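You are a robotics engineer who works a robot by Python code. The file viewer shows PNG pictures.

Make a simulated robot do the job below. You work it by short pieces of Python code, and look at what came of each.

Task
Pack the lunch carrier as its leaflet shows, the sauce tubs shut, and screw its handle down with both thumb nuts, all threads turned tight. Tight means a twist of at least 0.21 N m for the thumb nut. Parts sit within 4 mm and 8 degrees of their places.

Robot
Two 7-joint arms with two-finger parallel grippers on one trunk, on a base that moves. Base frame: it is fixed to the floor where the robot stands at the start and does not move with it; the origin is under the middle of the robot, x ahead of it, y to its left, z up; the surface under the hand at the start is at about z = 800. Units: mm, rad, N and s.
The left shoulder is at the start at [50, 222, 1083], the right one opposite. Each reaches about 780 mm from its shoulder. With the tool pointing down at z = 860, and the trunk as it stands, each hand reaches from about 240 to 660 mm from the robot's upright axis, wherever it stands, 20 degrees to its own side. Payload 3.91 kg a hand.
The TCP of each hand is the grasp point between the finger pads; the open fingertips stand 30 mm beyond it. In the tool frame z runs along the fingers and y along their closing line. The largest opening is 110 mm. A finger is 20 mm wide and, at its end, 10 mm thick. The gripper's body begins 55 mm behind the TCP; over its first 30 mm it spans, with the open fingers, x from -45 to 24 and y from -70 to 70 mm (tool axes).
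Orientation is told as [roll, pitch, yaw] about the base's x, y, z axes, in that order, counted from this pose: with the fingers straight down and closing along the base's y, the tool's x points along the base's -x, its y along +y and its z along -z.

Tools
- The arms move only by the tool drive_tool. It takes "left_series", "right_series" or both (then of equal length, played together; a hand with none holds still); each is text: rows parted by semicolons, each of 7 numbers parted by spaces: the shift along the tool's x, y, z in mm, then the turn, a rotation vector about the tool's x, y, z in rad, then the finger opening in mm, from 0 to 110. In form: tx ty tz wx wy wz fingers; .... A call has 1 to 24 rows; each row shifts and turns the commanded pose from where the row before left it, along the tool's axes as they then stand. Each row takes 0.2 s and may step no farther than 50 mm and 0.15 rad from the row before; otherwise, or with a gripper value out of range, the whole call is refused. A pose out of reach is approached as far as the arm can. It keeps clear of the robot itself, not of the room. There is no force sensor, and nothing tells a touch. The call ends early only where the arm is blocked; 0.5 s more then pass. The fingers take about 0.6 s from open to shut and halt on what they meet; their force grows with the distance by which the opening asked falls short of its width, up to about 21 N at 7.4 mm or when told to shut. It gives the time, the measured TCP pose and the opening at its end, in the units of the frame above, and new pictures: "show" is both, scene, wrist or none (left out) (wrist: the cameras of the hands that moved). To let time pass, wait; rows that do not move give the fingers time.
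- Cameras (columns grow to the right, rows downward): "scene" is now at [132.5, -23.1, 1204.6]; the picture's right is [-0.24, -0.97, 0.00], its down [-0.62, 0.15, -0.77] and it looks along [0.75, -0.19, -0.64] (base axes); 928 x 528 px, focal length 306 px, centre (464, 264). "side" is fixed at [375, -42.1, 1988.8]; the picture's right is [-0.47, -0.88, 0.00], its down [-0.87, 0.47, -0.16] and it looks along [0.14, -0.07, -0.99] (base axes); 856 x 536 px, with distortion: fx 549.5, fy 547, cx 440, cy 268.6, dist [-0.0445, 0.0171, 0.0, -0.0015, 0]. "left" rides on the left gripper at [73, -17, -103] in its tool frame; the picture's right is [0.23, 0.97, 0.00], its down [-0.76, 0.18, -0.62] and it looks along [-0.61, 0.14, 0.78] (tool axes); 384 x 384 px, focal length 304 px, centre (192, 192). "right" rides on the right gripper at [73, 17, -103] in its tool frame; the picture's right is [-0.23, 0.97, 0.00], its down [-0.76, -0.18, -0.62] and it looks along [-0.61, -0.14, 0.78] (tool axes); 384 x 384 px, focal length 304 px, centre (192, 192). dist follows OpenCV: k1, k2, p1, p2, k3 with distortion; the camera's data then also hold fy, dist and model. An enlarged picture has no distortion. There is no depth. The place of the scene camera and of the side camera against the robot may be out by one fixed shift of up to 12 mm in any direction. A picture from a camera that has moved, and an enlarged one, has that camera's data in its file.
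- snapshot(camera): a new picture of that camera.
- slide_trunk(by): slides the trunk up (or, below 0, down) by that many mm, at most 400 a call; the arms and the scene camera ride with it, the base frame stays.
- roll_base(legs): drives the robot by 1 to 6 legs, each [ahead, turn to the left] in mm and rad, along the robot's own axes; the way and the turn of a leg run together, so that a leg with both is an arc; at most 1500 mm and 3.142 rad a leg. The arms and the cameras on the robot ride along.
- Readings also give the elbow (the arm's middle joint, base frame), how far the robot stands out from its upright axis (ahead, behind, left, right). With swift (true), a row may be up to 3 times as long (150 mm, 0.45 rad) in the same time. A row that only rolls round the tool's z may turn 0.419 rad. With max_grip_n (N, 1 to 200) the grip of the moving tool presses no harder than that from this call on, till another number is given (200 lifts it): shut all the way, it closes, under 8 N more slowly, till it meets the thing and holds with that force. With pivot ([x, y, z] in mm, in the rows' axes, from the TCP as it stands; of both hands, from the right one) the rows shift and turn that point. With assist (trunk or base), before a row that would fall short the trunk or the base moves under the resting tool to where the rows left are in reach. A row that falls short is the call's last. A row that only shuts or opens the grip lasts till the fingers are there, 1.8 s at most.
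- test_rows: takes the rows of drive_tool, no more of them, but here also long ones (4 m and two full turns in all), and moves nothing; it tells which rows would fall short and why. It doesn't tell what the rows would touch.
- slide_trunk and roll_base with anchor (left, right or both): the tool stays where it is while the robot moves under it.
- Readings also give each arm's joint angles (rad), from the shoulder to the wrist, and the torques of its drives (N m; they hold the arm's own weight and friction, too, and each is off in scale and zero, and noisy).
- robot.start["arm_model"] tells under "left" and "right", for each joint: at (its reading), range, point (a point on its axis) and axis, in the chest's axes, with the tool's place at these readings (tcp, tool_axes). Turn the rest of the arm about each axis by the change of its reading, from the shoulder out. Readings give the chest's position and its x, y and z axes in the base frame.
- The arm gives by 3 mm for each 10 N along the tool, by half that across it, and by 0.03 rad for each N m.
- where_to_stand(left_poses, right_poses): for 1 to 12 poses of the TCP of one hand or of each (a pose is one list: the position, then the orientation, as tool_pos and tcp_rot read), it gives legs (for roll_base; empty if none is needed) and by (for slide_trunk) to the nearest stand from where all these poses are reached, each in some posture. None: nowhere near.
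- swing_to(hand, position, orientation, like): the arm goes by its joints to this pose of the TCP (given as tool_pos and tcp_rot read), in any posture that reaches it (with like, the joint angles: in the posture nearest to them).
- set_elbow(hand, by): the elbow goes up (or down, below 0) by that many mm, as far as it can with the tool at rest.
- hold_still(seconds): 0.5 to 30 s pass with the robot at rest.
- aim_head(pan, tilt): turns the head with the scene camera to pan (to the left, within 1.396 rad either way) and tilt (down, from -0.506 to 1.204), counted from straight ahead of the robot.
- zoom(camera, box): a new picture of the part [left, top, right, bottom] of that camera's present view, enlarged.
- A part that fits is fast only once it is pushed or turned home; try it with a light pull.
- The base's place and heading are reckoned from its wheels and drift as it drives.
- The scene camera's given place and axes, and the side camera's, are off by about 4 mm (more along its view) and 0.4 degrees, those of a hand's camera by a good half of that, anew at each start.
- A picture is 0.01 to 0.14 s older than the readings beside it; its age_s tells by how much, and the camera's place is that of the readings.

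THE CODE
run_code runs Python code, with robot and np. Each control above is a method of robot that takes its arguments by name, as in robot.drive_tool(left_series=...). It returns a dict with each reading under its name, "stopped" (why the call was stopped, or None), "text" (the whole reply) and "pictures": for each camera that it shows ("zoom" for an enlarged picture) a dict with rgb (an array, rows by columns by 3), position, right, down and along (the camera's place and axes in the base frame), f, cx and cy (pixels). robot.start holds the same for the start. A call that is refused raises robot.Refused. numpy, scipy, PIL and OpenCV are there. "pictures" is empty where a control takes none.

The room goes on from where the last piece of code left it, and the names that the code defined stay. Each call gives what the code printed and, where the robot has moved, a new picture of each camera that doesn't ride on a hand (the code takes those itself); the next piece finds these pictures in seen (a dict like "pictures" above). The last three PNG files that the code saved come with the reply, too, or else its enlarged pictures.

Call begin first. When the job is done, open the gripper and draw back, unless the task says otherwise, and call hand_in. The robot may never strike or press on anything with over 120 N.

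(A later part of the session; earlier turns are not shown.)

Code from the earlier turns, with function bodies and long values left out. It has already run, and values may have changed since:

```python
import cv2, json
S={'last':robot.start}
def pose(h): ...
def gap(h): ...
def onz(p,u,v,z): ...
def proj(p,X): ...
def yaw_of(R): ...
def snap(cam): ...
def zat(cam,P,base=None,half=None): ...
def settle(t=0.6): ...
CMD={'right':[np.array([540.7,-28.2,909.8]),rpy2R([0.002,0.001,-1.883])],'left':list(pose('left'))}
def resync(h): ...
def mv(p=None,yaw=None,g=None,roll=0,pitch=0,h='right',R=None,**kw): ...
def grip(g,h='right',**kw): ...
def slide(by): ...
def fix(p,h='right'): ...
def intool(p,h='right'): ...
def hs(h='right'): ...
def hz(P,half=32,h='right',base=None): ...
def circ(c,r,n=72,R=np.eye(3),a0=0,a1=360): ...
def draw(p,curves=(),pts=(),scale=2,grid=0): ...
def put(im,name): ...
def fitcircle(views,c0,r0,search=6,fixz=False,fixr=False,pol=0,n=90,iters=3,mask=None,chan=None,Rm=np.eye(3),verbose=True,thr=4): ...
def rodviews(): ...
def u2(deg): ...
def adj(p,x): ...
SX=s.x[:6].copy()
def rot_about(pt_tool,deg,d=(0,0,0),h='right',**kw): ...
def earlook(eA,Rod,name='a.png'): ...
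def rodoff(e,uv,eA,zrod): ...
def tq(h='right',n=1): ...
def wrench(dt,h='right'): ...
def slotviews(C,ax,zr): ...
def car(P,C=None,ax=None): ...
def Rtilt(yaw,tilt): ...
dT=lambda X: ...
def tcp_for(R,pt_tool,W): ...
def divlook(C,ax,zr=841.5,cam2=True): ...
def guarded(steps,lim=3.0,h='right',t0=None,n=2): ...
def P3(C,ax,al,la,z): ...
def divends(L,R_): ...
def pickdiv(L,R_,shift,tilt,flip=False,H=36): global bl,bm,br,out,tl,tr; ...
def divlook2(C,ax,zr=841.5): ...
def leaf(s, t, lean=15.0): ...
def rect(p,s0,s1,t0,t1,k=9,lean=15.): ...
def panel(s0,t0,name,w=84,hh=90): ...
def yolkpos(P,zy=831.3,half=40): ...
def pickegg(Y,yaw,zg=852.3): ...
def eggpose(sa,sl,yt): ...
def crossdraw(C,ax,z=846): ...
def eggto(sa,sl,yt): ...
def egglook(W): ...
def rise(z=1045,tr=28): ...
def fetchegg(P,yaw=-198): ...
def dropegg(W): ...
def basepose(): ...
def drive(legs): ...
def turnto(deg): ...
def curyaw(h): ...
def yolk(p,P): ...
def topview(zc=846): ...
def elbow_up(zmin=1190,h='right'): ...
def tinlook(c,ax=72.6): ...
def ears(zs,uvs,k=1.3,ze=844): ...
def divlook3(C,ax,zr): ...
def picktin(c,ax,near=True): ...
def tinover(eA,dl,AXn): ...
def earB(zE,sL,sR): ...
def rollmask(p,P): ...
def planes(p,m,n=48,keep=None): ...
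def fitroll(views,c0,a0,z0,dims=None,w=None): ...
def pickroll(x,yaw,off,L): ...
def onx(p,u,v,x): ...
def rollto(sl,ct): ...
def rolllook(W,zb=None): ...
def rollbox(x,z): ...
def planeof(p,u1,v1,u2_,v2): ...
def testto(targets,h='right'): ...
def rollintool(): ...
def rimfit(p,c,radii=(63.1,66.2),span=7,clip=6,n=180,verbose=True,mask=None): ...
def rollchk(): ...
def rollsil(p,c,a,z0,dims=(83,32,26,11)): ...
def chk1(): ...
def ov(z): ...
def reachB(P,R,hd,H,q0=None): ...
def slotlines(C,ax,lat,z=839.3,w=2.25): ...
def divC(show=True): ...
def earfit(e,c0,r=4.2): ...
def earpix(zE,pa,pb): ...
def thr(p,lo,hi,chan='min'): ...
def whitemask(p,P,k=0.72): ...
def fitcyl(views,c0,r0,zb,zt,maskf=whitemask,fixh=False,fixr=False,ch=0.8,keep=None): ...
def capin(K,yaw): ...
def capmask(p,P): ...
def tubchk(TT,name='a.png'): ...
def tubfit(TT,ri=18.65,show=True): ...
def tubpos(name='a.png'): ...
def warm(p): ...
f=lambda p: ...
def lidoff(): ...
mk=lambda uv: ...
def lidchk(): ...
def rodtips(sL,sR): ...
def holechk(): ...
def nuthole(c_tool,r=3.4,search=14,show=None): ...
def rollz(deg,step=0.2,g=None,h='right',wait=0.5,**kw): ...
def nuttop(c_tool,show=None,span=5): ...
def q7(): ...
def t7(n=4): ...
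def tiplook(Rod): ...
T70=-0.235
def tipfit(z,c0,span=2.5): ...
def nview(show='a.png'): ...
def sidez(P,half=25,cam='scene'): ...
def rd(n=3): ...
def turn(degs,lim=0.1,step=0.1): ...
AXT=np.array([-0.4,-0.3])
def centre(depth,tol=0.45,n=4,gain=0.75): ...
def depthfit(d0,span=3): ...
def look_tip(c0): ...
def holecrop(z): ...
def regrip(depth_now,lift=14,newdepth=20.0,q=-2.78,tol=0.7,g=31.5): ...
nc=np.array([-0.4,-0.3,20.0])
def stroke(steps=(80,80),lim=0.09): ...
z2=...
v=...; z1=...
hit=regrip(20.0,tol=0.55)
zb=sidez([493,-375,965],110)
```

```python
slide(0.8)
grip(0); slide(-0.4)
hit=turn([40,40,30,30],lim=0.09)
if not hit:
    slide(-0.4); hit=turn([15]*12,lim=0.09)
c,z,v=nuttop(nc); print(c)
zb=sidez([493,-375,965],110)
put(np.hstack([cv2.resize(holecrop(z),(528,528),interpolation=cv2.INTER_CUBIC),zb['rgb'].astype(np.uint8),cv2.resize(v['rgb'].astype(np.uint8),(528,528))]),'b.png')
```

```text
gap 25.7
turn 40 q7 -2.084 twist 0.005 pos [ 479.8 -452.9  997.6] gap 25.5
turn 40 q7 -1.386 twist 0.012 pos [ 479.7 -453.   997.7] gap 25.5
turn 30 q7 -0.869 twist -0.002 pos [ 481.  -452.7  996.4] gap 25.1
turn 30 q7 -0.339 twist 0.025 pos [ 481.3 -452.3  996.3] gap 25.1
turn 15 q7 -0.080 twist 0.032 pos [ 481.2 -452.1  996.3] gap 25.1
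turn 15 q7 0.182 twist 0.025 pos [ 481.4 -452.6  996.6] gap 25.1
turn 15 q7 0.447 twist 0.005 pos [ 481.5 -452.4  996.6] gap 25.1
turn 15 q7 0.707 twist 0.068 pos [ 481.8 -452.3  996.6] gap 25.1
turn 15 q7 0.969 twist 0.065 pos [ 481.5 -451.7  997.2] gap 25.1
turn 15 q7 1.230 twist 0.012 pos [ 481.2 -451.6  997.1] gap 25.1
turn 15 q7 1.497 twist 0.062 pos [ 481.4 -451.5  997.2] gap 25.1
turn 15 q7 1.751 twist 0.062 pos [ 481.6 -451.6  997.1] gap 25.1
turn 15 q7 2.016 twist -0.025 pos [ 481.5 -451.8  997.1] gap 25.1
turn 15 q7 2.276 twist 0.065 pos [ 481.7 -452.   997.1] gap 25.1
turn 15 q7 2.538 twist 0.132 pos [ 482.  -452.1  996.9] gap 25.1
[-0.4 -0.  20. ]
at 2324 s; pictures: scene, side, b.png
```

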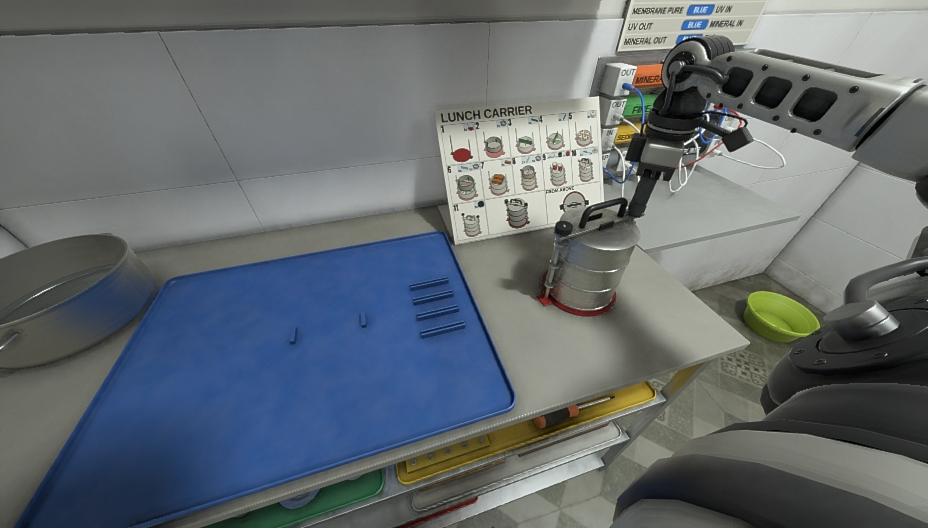

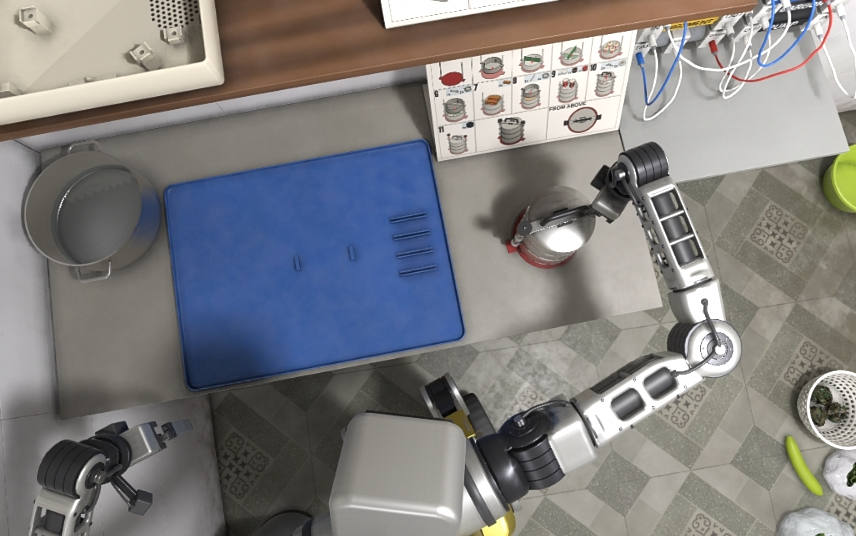

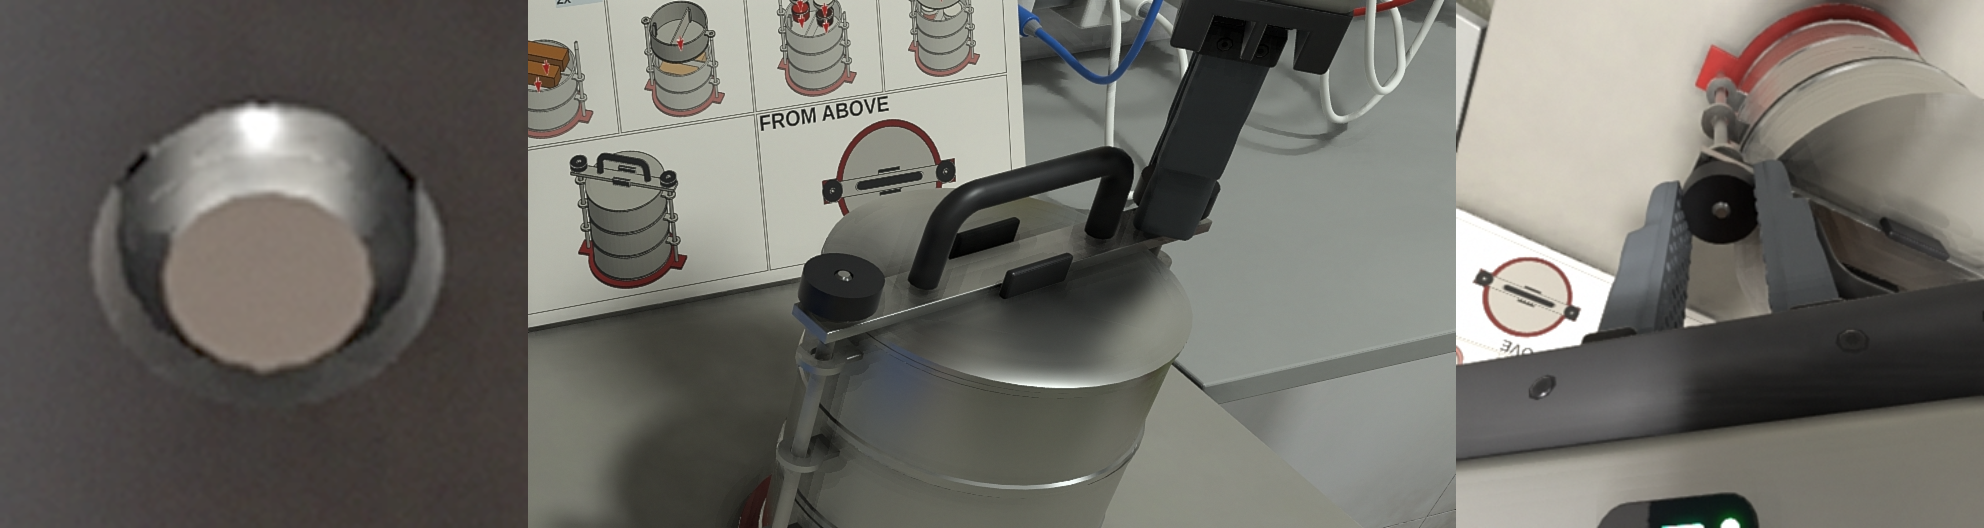

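```python
def leftnut(P=None):
    global LN
    q=sidez(LN,22); a=q['rgb'].astype(np.float32).mean(2); qq=dict(q); qq['rgb']=np.dstack([np.log(a+6)*50]*3)
    c=rimfit(qq,LN,radii=(14.0,),span=6,verbose=False,clip=4); return c,q
LN=onz(zb,843-528,275,977.5); print(LN)
c,q=leftnut(); LN=c; print(c)
print('twist now',rd(8)[6]-T70)
for i in range(4):
    rollz(5,step=0.05)
    T=[settle(0.5)['right_joint torques'][6]-T70 for k in range(6)]
    c,q=leftnut()
    print('q7 %.3f'%q7(),np.round(T,2).tolist(),'mean %.3f'%np.mean(T),'other nut',np.round(c-LN,1)[:2],'gap',gap('right'))
    if np.mean(T)>0.28 or np.linalg.norm(c-LN)>3: break
put(draw(q,[circ(c,14)],scale=1),'a.png')
```

```text
[ 508.5 -306.3  977.5]
[ 508.5 -306.9  977.5]
twist now 0.06875
q7 2.621 [0.1, 0.05, 0.08, 0.06, 0.03, 0.03] mean 0.063 other nut [0. 0.] gap 25.1
q7 2.712 [0.1, 0.03, 0.08, 0.06, 0.05, 0.03] mean 0.063 other nut [0.2 1. ] gap 25.1
q7 2.800 [0.13, 0.06, 0.09, 0.01, 0.05, 0.04] mean 0.068 other nut [0.4 1.2] gap 25.1
q7 2.890 [0.12, 0.12, 0.07, 0.09, 0.08, 0.05] mean 0.092 other nut [0.5 1.5] gap 25.1
at 2346 s; pictures: scene, side, a.png
```

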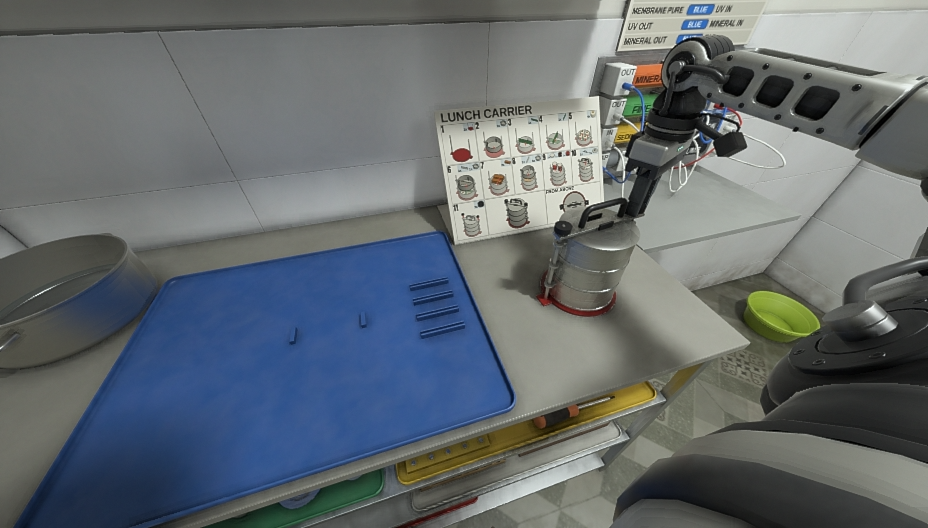

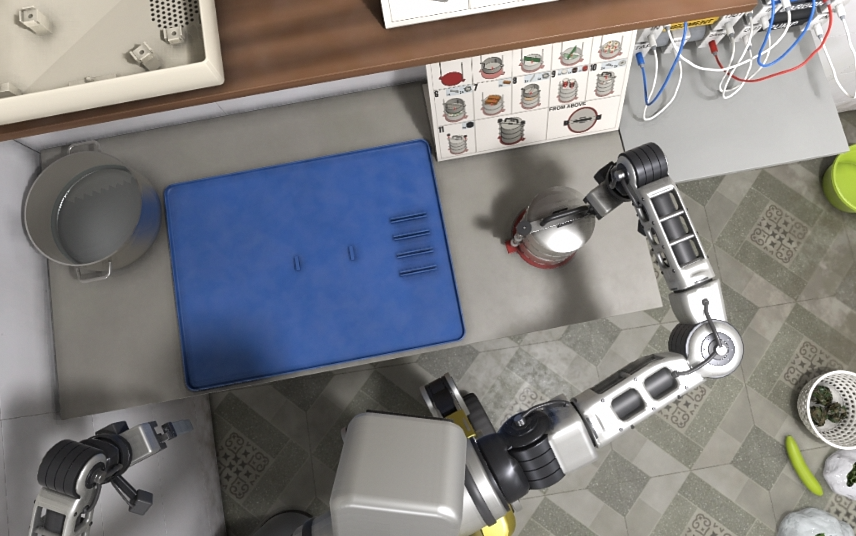

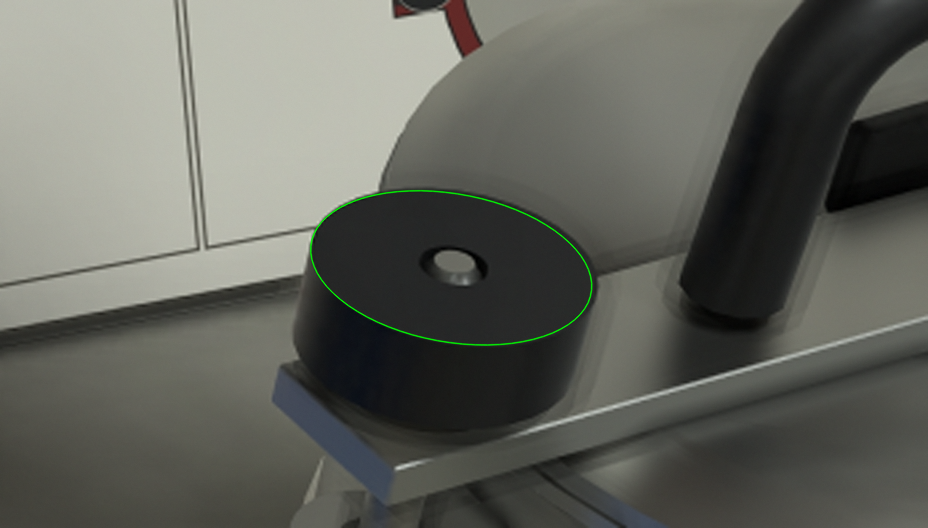

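```python
hit=regrip(20.0,tol=0.55,q=-2.4)
Z=[settle(0.5)['right_joint torques'][6] for k in range(8)]; print('zero',np.mean(Z),np.std(Z))
c,q=leftnut(); LN=c; print(LN)
def tighten(degs,lim,other=None,step=0.1,n=3):
    for d in degs:
        r=rollz(d,step=step,wait=0); T=[r['right_joint torques'][6]-T70]
        T+=[settle(0.5)['right_joint torques'][6]-T70 for k in range(n)]
        o=np.zeros(3)
        if other is not None: o=other()[0]-LN
        print('+%d q7 %.3f'%(d,q7()),np.round(T,2).tolist(),'other',np.round(o[:2],1).tolist(),'gap',gap('right'),'pos',np.round(pose('right')[0],1))
        if S['bad'] or np.mean(T[:2])>lim or np.linalg.norm(o)>5: return True
    return False
if not hit:
    grip(0); slide(-0.3)
    hit=tighten([10,10,15,15,15,15,15,15],0.2,leftnut)
```

```text
gap 31.0
  off [-0.4, -1.1]
  off [-0.2, -0.1]
  down 3.5 z 1006.1 F [-0.1 -0.6  0.1]
  down 10.0 z 999.8 F [-0.2 -0.4 -0.1]
  down 14.0 z 995.9 F [-0.3 -0.2  0.5]
nut [-0.7, -0.7, 20.0] pos [ 482.5 -453.4  995.9]
zero -0.2425 0.010897247358851685
[ 508.9 -305.5  977.5]
gap 26.6
+10 q7 -2.231 [0.34, 0.28, 0.24, 0.2] other [0.6, -0.5] gap 26.8 pos [ 480.9 -453.1  996.1]
at 2372 s; pictures: scene, side, a.png
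```

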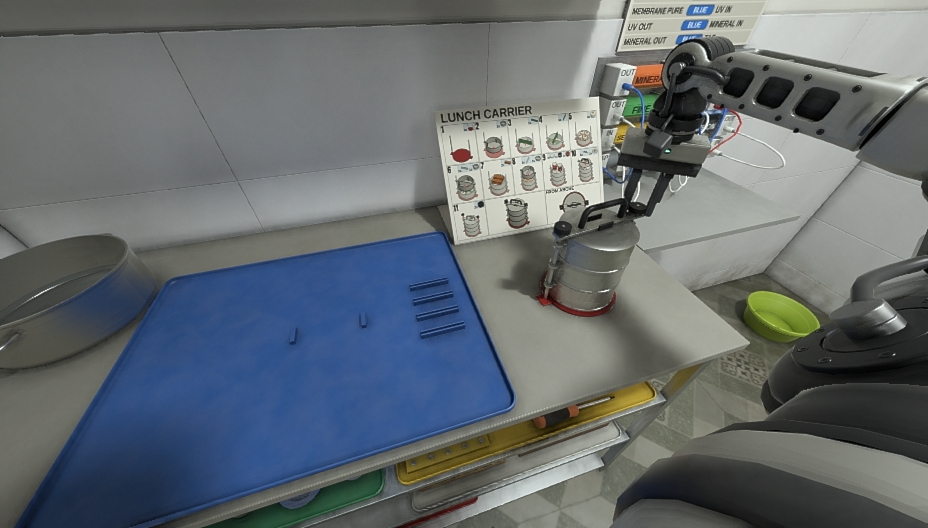

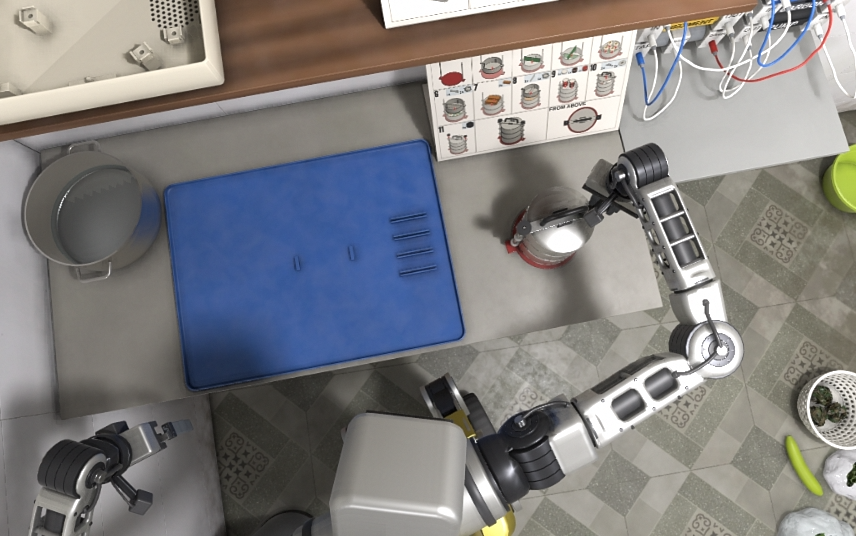

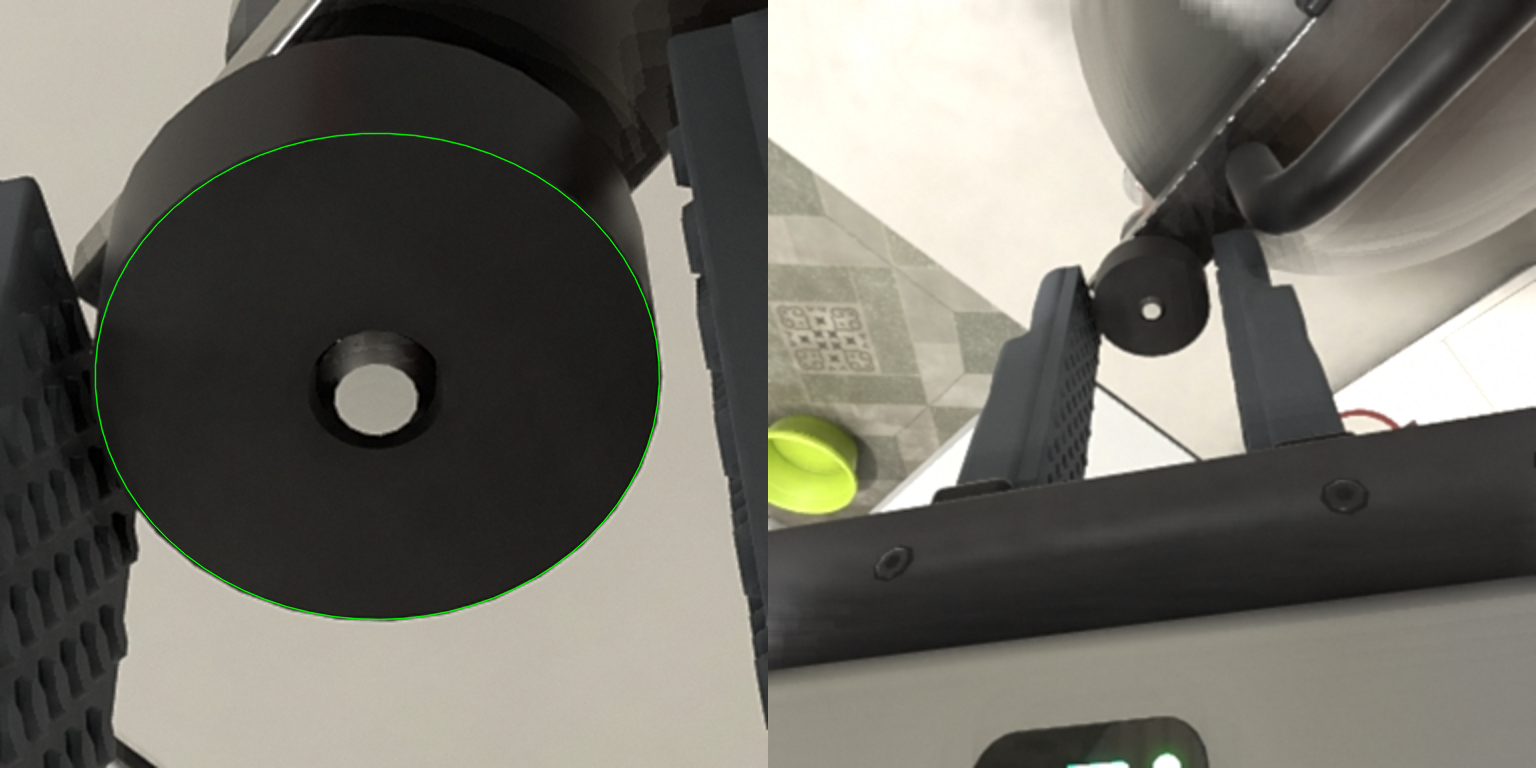

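```python
def facets(depth=20.0,a0=100,a1=260,plot=False):
    c,z,v=nuttop(np.array([AXT[0],AXT[1],depth]))
    g=cv2.GaussianBlur(np.log(z['rgb'].astype(np.float32).mean(2)+10),(0,0),0.8)
    th=np.radians(np.arange(a0,a1,0.5)); rs=np.arange(13.2,14.8,0.02)
    P=c[None,None,:]+np.stack([np.cos(th)[:,None]*rs[None],np.sin(th)[:,None]*rs[None],np.zeros((len(th),len(rs)))],-1)
    uv=(proj(z,P.reshape(-1,3))-0.5).astype(np.float32).reshape(len(th),len(rs),2)
    I=cv2.remap(g,uv[...,0],uv[...,1],cv2.INTER_CUBIC)
    D=np.abs(np.gradient(I,axis=1))**3; r=(D*rs).sum(1)/D.sum(1)
    x=th-th.mean(); r2=r-np.polyval(np.polyfit(x,r,4),x)
    A={n:(r2*np.hanning(len(th))*np.exp(-1j*n*th)).sum()/np.hanning(len(th)).sum()*2 for n in range(12,65)}
    return A,r2,z
A,r2,z=facets(a0=125,a1=235)
top=sorted(A,key=lambda n:-abs(A[n]))[:6]; print([(n,round(abs(A[n]),3)) for n in top])
print('twist',rd(3)[6]-T70)
put(cv2.resize(z['rgb'].astype(np.uint8),None,fx=3,fy=3,interpolation=cv2.INTER_CUBIC),'a.png')
```

```text
[(32, np.float64(0.028)), (33, np.float64(0.027)), (31, np.float64(0.026)), (34, np.float64(0.022)), (30, np.float64(0.022)), (35, np.float64(0.016))]
twist 0.18499999999999997
at 2373 s; pictures: scene, side, a.png
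```

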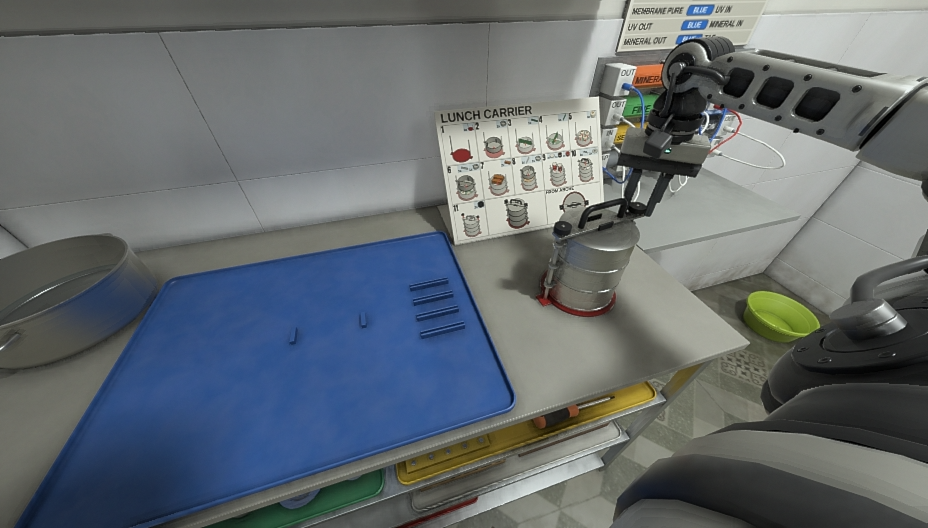

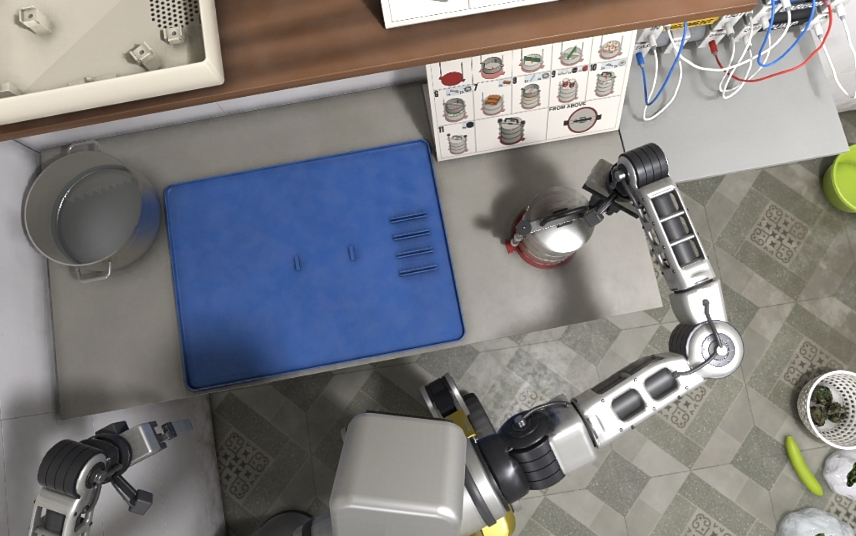

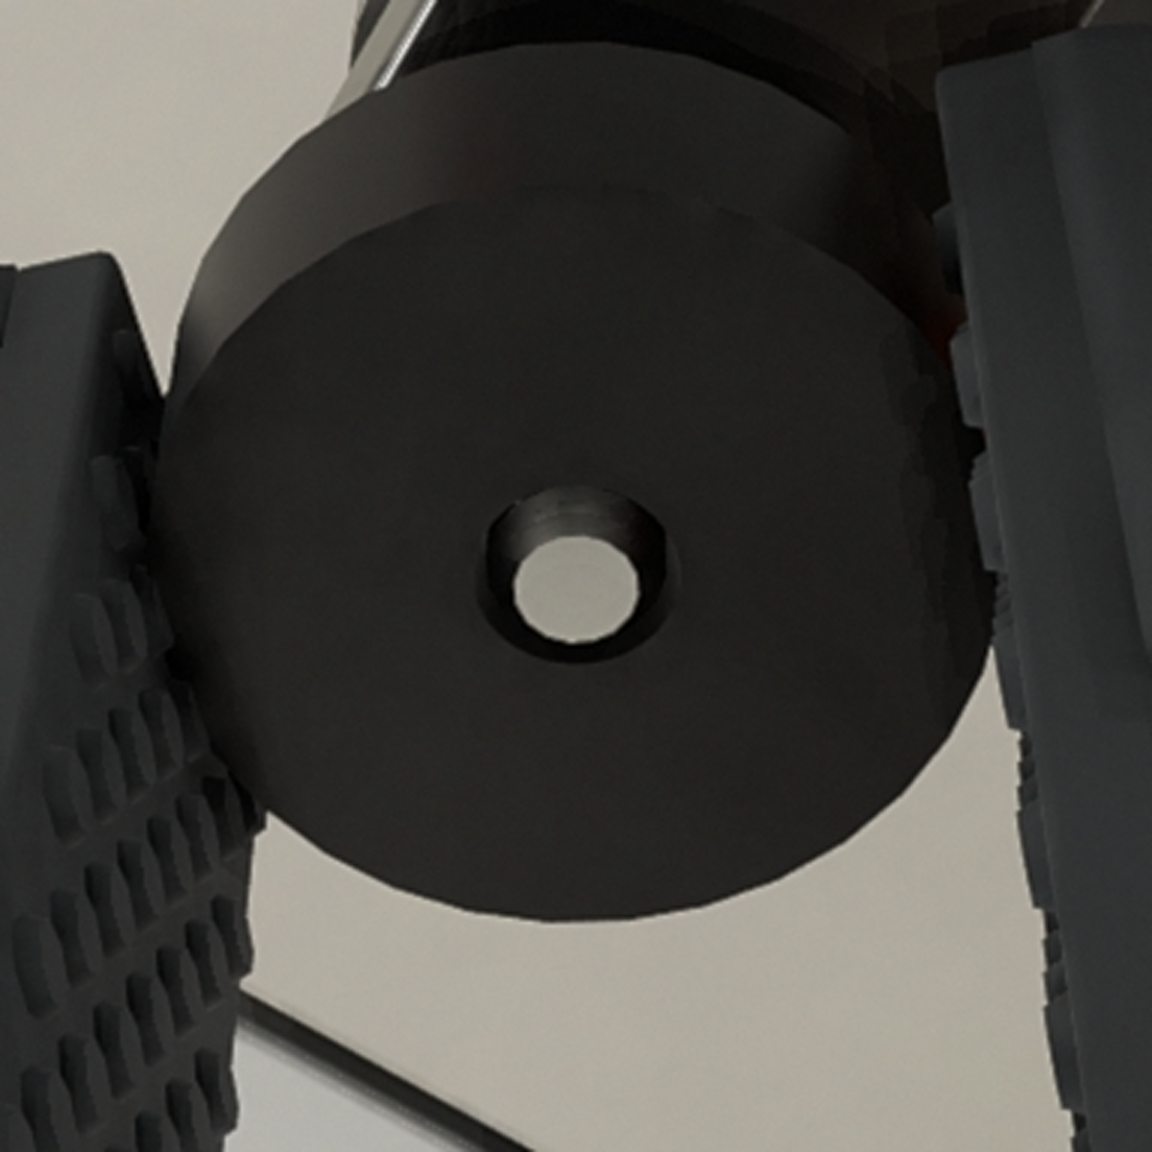

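```python
def ph(): 
    A,r2,z=facets(a0=125,a1=235); return np.degrees(np.angle(A[32]))/32, abs(A[32])
def tighten2(degs,lim,other=None,n=2):
    p0,a=ph()
    for d in degs:
        r=rollz(d,step=0.15,wait=0); T=[r['right_joint torques'][6]-T70]
        T+=[settle(0.5)['right_joint torques'][6]-T70 for k in range(n)]
        p1,a=ph(); s=(p1-p0+5.625)%11.25-5.625; p0=p1
        o=np.zeros(3)
        if other is not None: o=other()[0]-LN
        print('+%d q7 %.3f'%(d,q7()),np.round(T,2).tolist(),'slip %.1f (amp %.3f)'%(s,a),'other',np.round(o[:2],1).tolist(),'gap',gap('right'))
        if S['bad'] or np.mean(T[:2])>lim or np.linalg.norm(o)>5: return True
    return False
hit=tighten2([4,4,4],0.37,leftnut)
```

```text
+4 q7 -2.161 [0.22, 0.24, 0.18] slip 3.7 (amp 0.027) other [0.5, 0.5] gap 27.0
+4 q7 -2.093 [0.19, 0.19, 0.18] slip 4.1 (amp 0.027) other [0.7, 0.5] gap 27.0
+4 q7 -2.018 [0.13, 0.1, 0.1] slip 4.5 (amp 0.028) other [0.5, 0.4] gap 26.8
at 2378 s; pictures: scene, side, 4499_zoom.png, 4504_zoom.png, 4506_zoom.png
```

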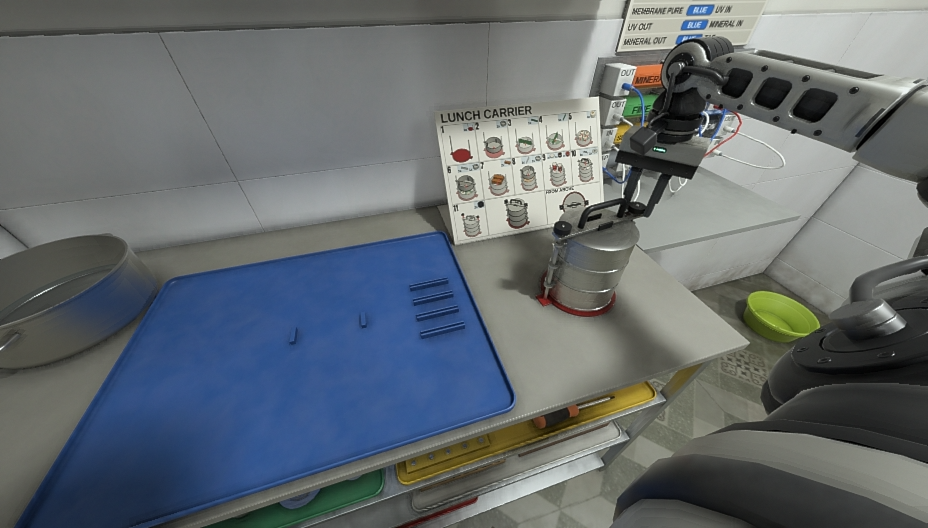

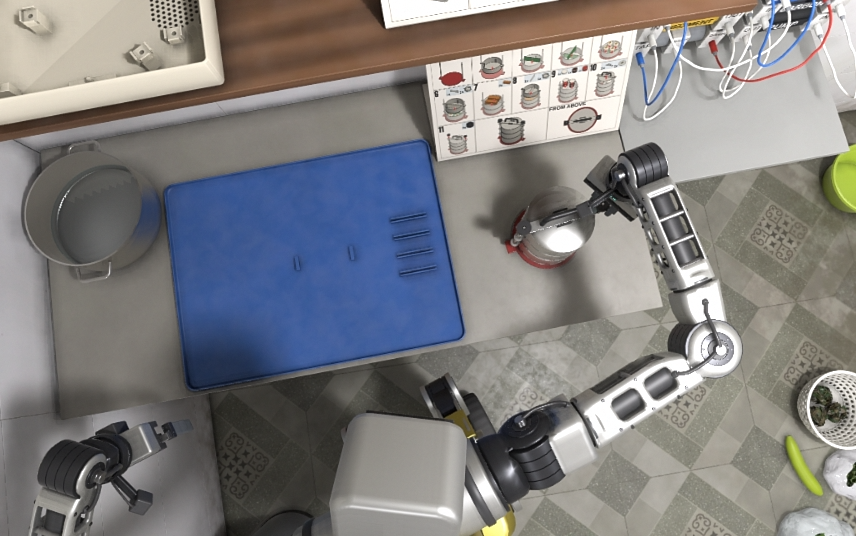

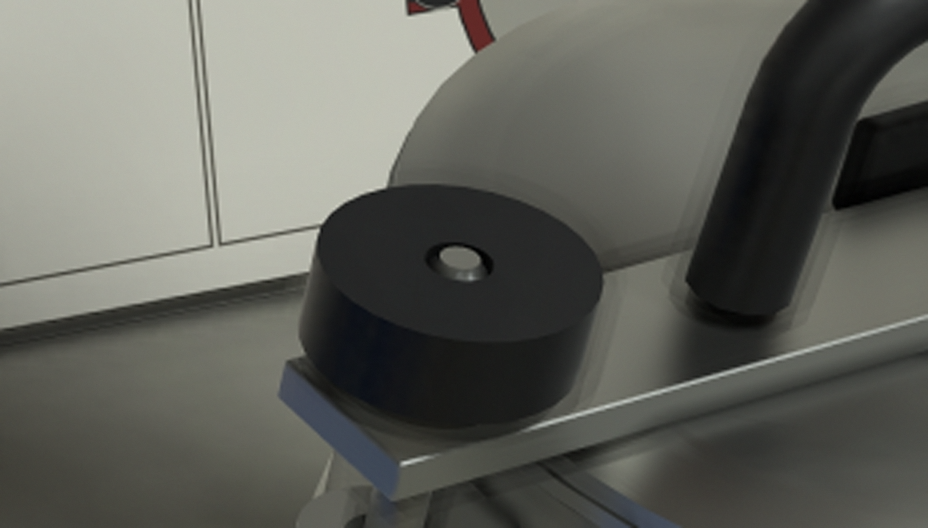

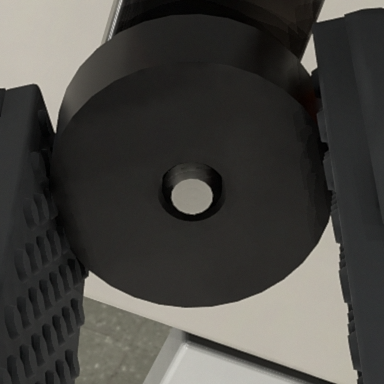

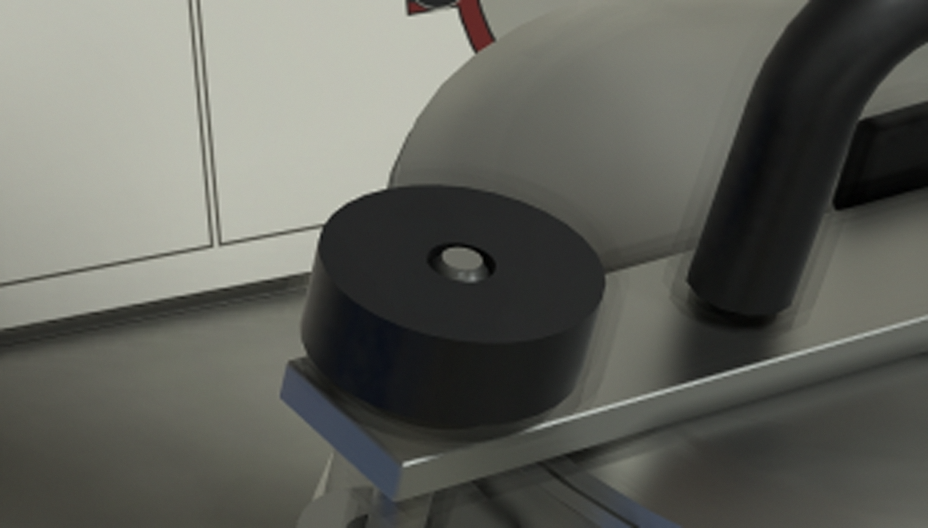

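```python
def tighten3(moves,other=None,n=2):
    p0,a=ph()
    for d,rows in moves:
        r=rollz(d,step=np.radians(abs(d))/rows+1e-6,wait=0); T=[r['right_joint torques'][6]-T70]
        T+=[settle(0.5)['right_joint torques'][6]-T70 for k in range(n)]
        p1,a=ph(); s=(p1-p0-d/2+5.625)%11.25-5.625+d/2; p0=p1
        o=np.zeros(3)
        if other is not None: o=other()[0]-LN
        print('+%d/%d q7 %.3f'%(d,rows,q7()),np.round(T,2).tolist(),'slip %.1f (amp %.3f)'%(s,a),'other',np.round(o[:2],1).tolist(),'gap',gap('right'))
        if S['bad'] or np.linalg.norm(o)>5: return True
    return False
grip(31.5)
c,z,v=centre(20.0,tol=0.6,n=3)
print('zero',rd(4)[6])
grip(0)
hit=tighten3([(8,10),(8,2),(8,6)],leftnut)
c,z,v=nview()
```

```text
gap 31.7
  off [-1.2, -1.6]
  off [-0.7, -0.0]
  off [0.3, -0.2]
zero -0.2425
gap 27.0
+8/10 q7 -1.885 [0.07, 0.08, 0.06] slip 7.9 (amp 0.026) other [0.5, -0.5] gap 26.3
+8/2 q7 -1.747 [0.27, 0.24, 0.26] slip 7.6 (amp 0.026) other [0.6, -0.5] gap 25.2
+8/6 q7 -1.620 [0.38, 0.28, 0.3] slip 7.2 (amp 0.026) other [0.8, 0.1] gap 26.1
nut in tool [0.8, -0.3, 20.0] gap 26.1 q7 -1.62
at 2393 s; pictures: scene, side, a.png
```

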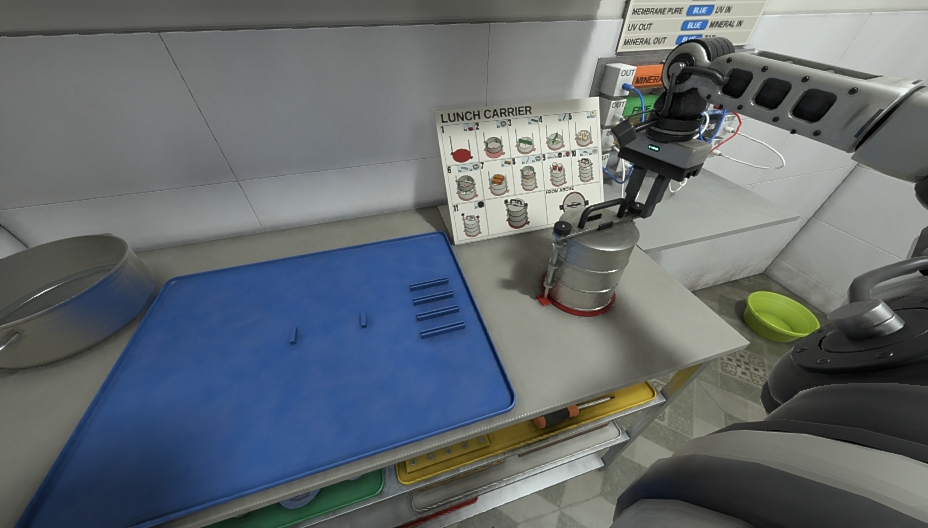

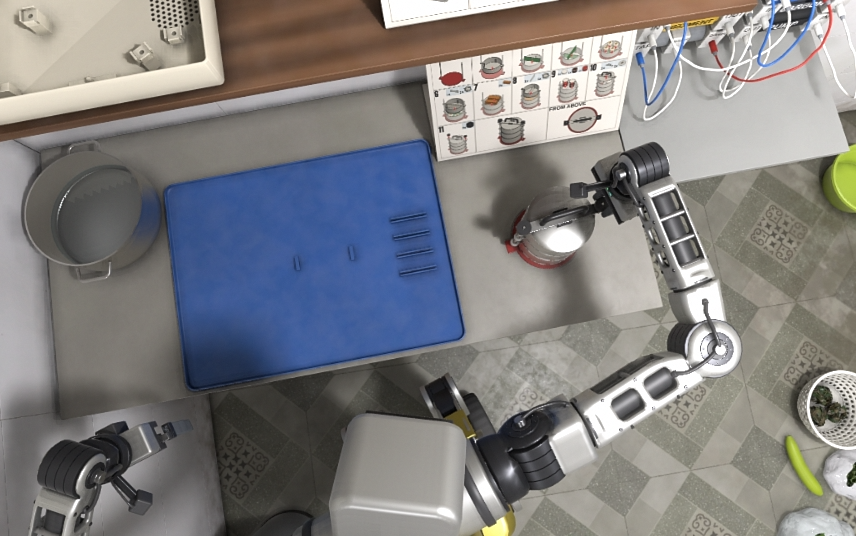

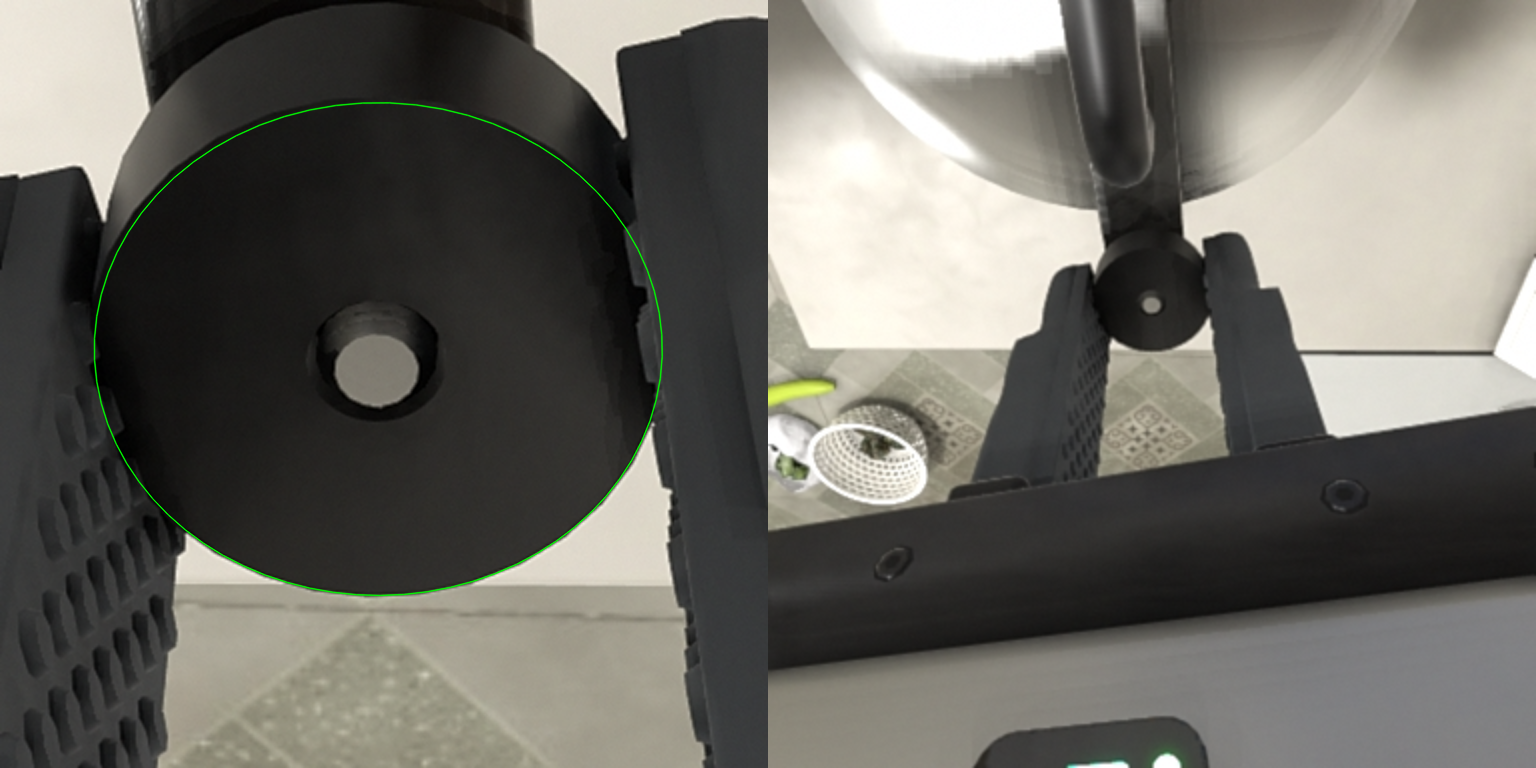

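```python
grip(31.5)
slide(55)
resync('right')
sb=adj(snap('scene'),SX); qa=adj(zat('scene',np.array([507,-294,978.]),sb,half=22),SX)
a=qa['rgb'].astype(np.float32).mean(2); qq=dict(qa); qq['rgb']=np.dstack([np.log(a+6)*50]*3)
sL=rimfit(qq,[507,-294,977.5],radii=(14.0,),span=10,verbose=True,clip=4)
RL=sL+[0.9,0.3,0]
print(CMD['right'][0], yaw_of(CMD['right'][1]), q7())
mv([RL[0],RL[1],1052],-60,step=25)
settle(0.5)
dep=pose('right')[0][2]-977.5
c,z,v=nuttop(np.array([AXT[0],AXT[1],dep]),span=8); print(c,q7())
put(np.hstack([draw(z,[circ(c,14)],scale=2), cv2.resize(v['rgb'].astype(np.uint8),(768,768))]),'a.png')
put(draw(qa,[circ(sL,14)],scale=1),'b.png')
```

```text
gap 31.1
rim [509.8, -297.2, 977.5] score 105.3
[ 481.5 -454.2 1051.7] -94.8818108736643 -1.602
right pos [511.4, -297.3, 1050.5] rot [0.001, -0.005, -1.044] gap 31.1 t=2398.7
[ 0.5 -0.5 73. ] -1.674
at 2399 s; pictures: scene, side, a.png, b.png
```

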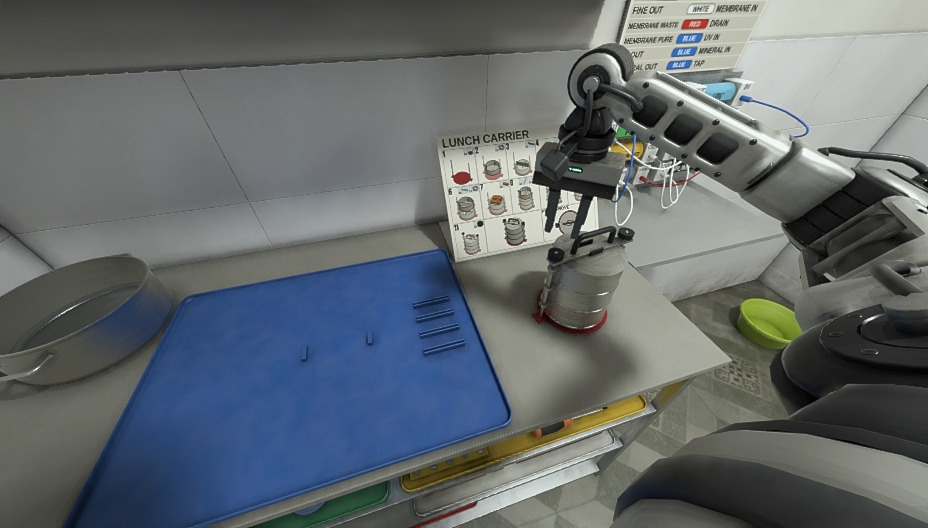

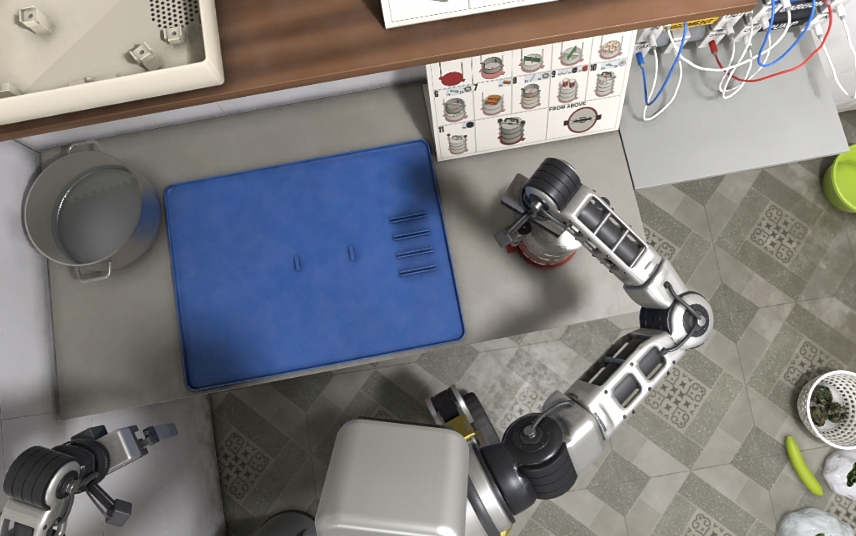

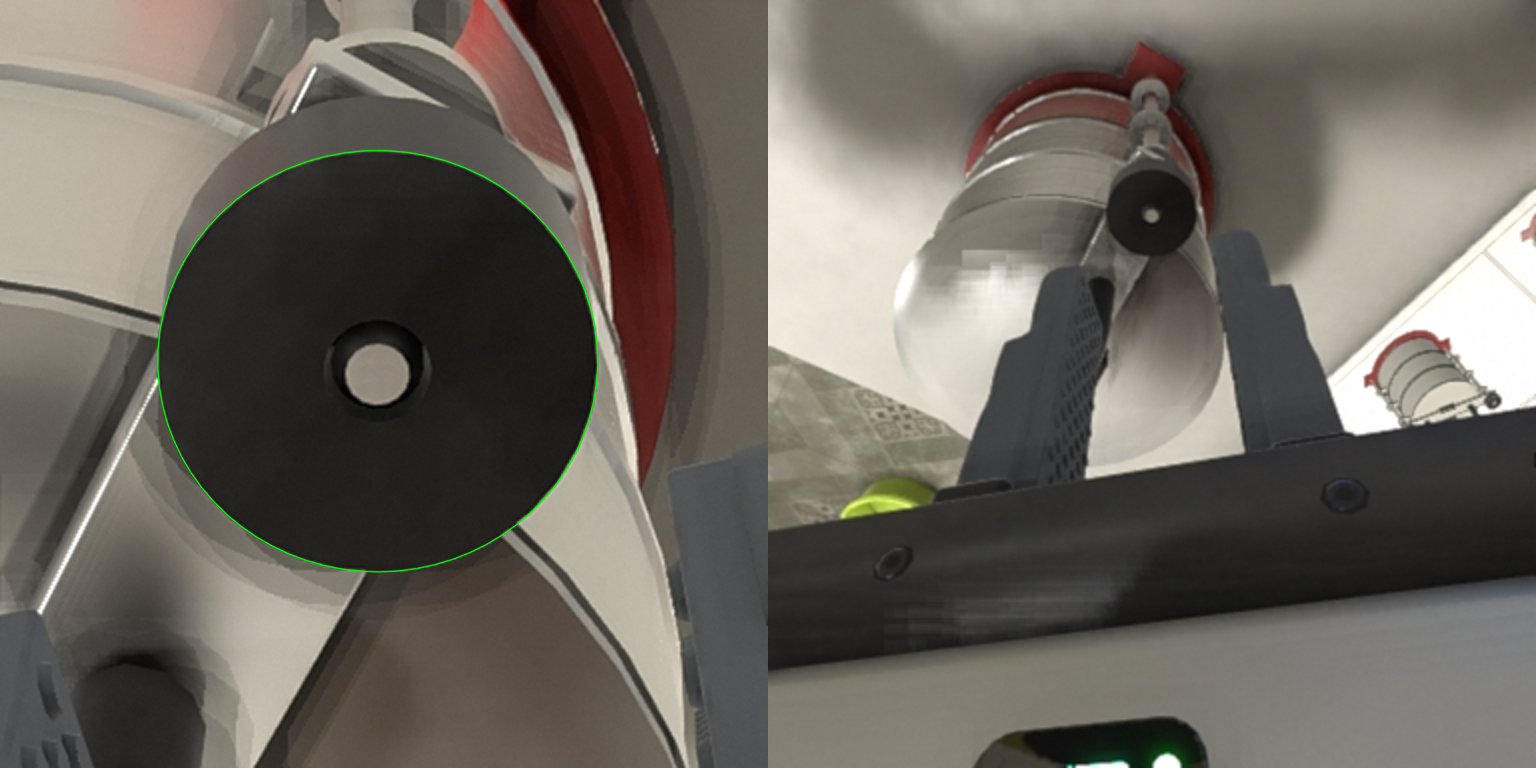

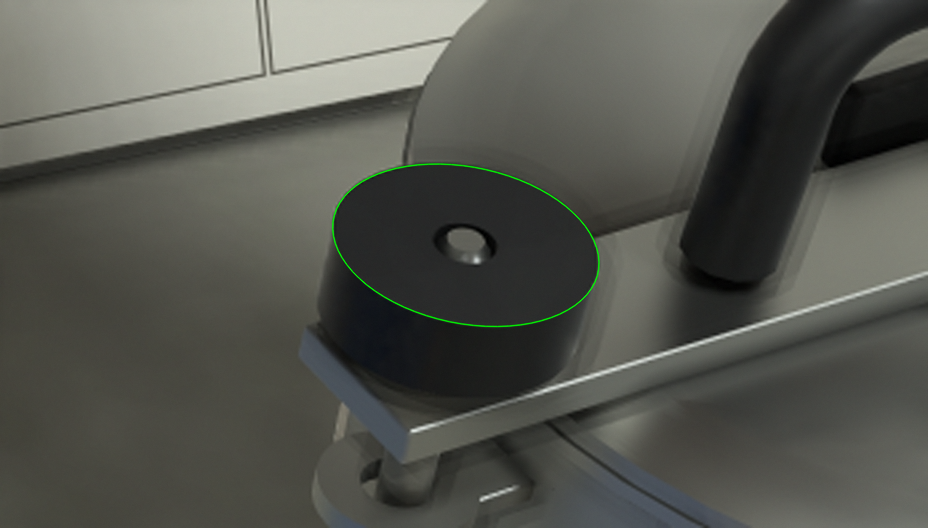

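```python
print(S['last']['right_elbow'])
elbow_up(1200); resync('right')
print(pose('right')[0],q7())
slide(-(pose('right')[0][2]-977.5-36))
dep=pose('right')[0][2]-977.5; print(dep)
c,z,v=centre(dep,tol=0.6)
dep=pose('right')[0][2]-977.5
tot,hit,t0=guarded([5,dep-20-9,4],lim=2.5)
c,z,v=nview()
print('zero',rd(6)[6], S['last']['right_elbow'])
```

```text
[253.8, -390.8, 1147.3]
elbow [243.6, -398.7, 1193.7] None
[ 511.7 -296.5 1049.6] -1.665
35.5
  off [0.8, -0.4]
  off [-0.1, -0.0]
  down 5.0 z 1009.7 F [ 0.3 -0.3  0.1]
  down 11.4 z 1002.6 F [ 0.4  0.2 -0.3]
  down 15.4 z 998.8 F [ 0.5  0.1 -0.1]
nut in tool [-0.4, -0.0, 20.0] gap 31.1 q7 -1.663
zero -0.245 [243.7, -396.4, 1142.5]
at 2415 s; pictures: scene, side, a.png
```

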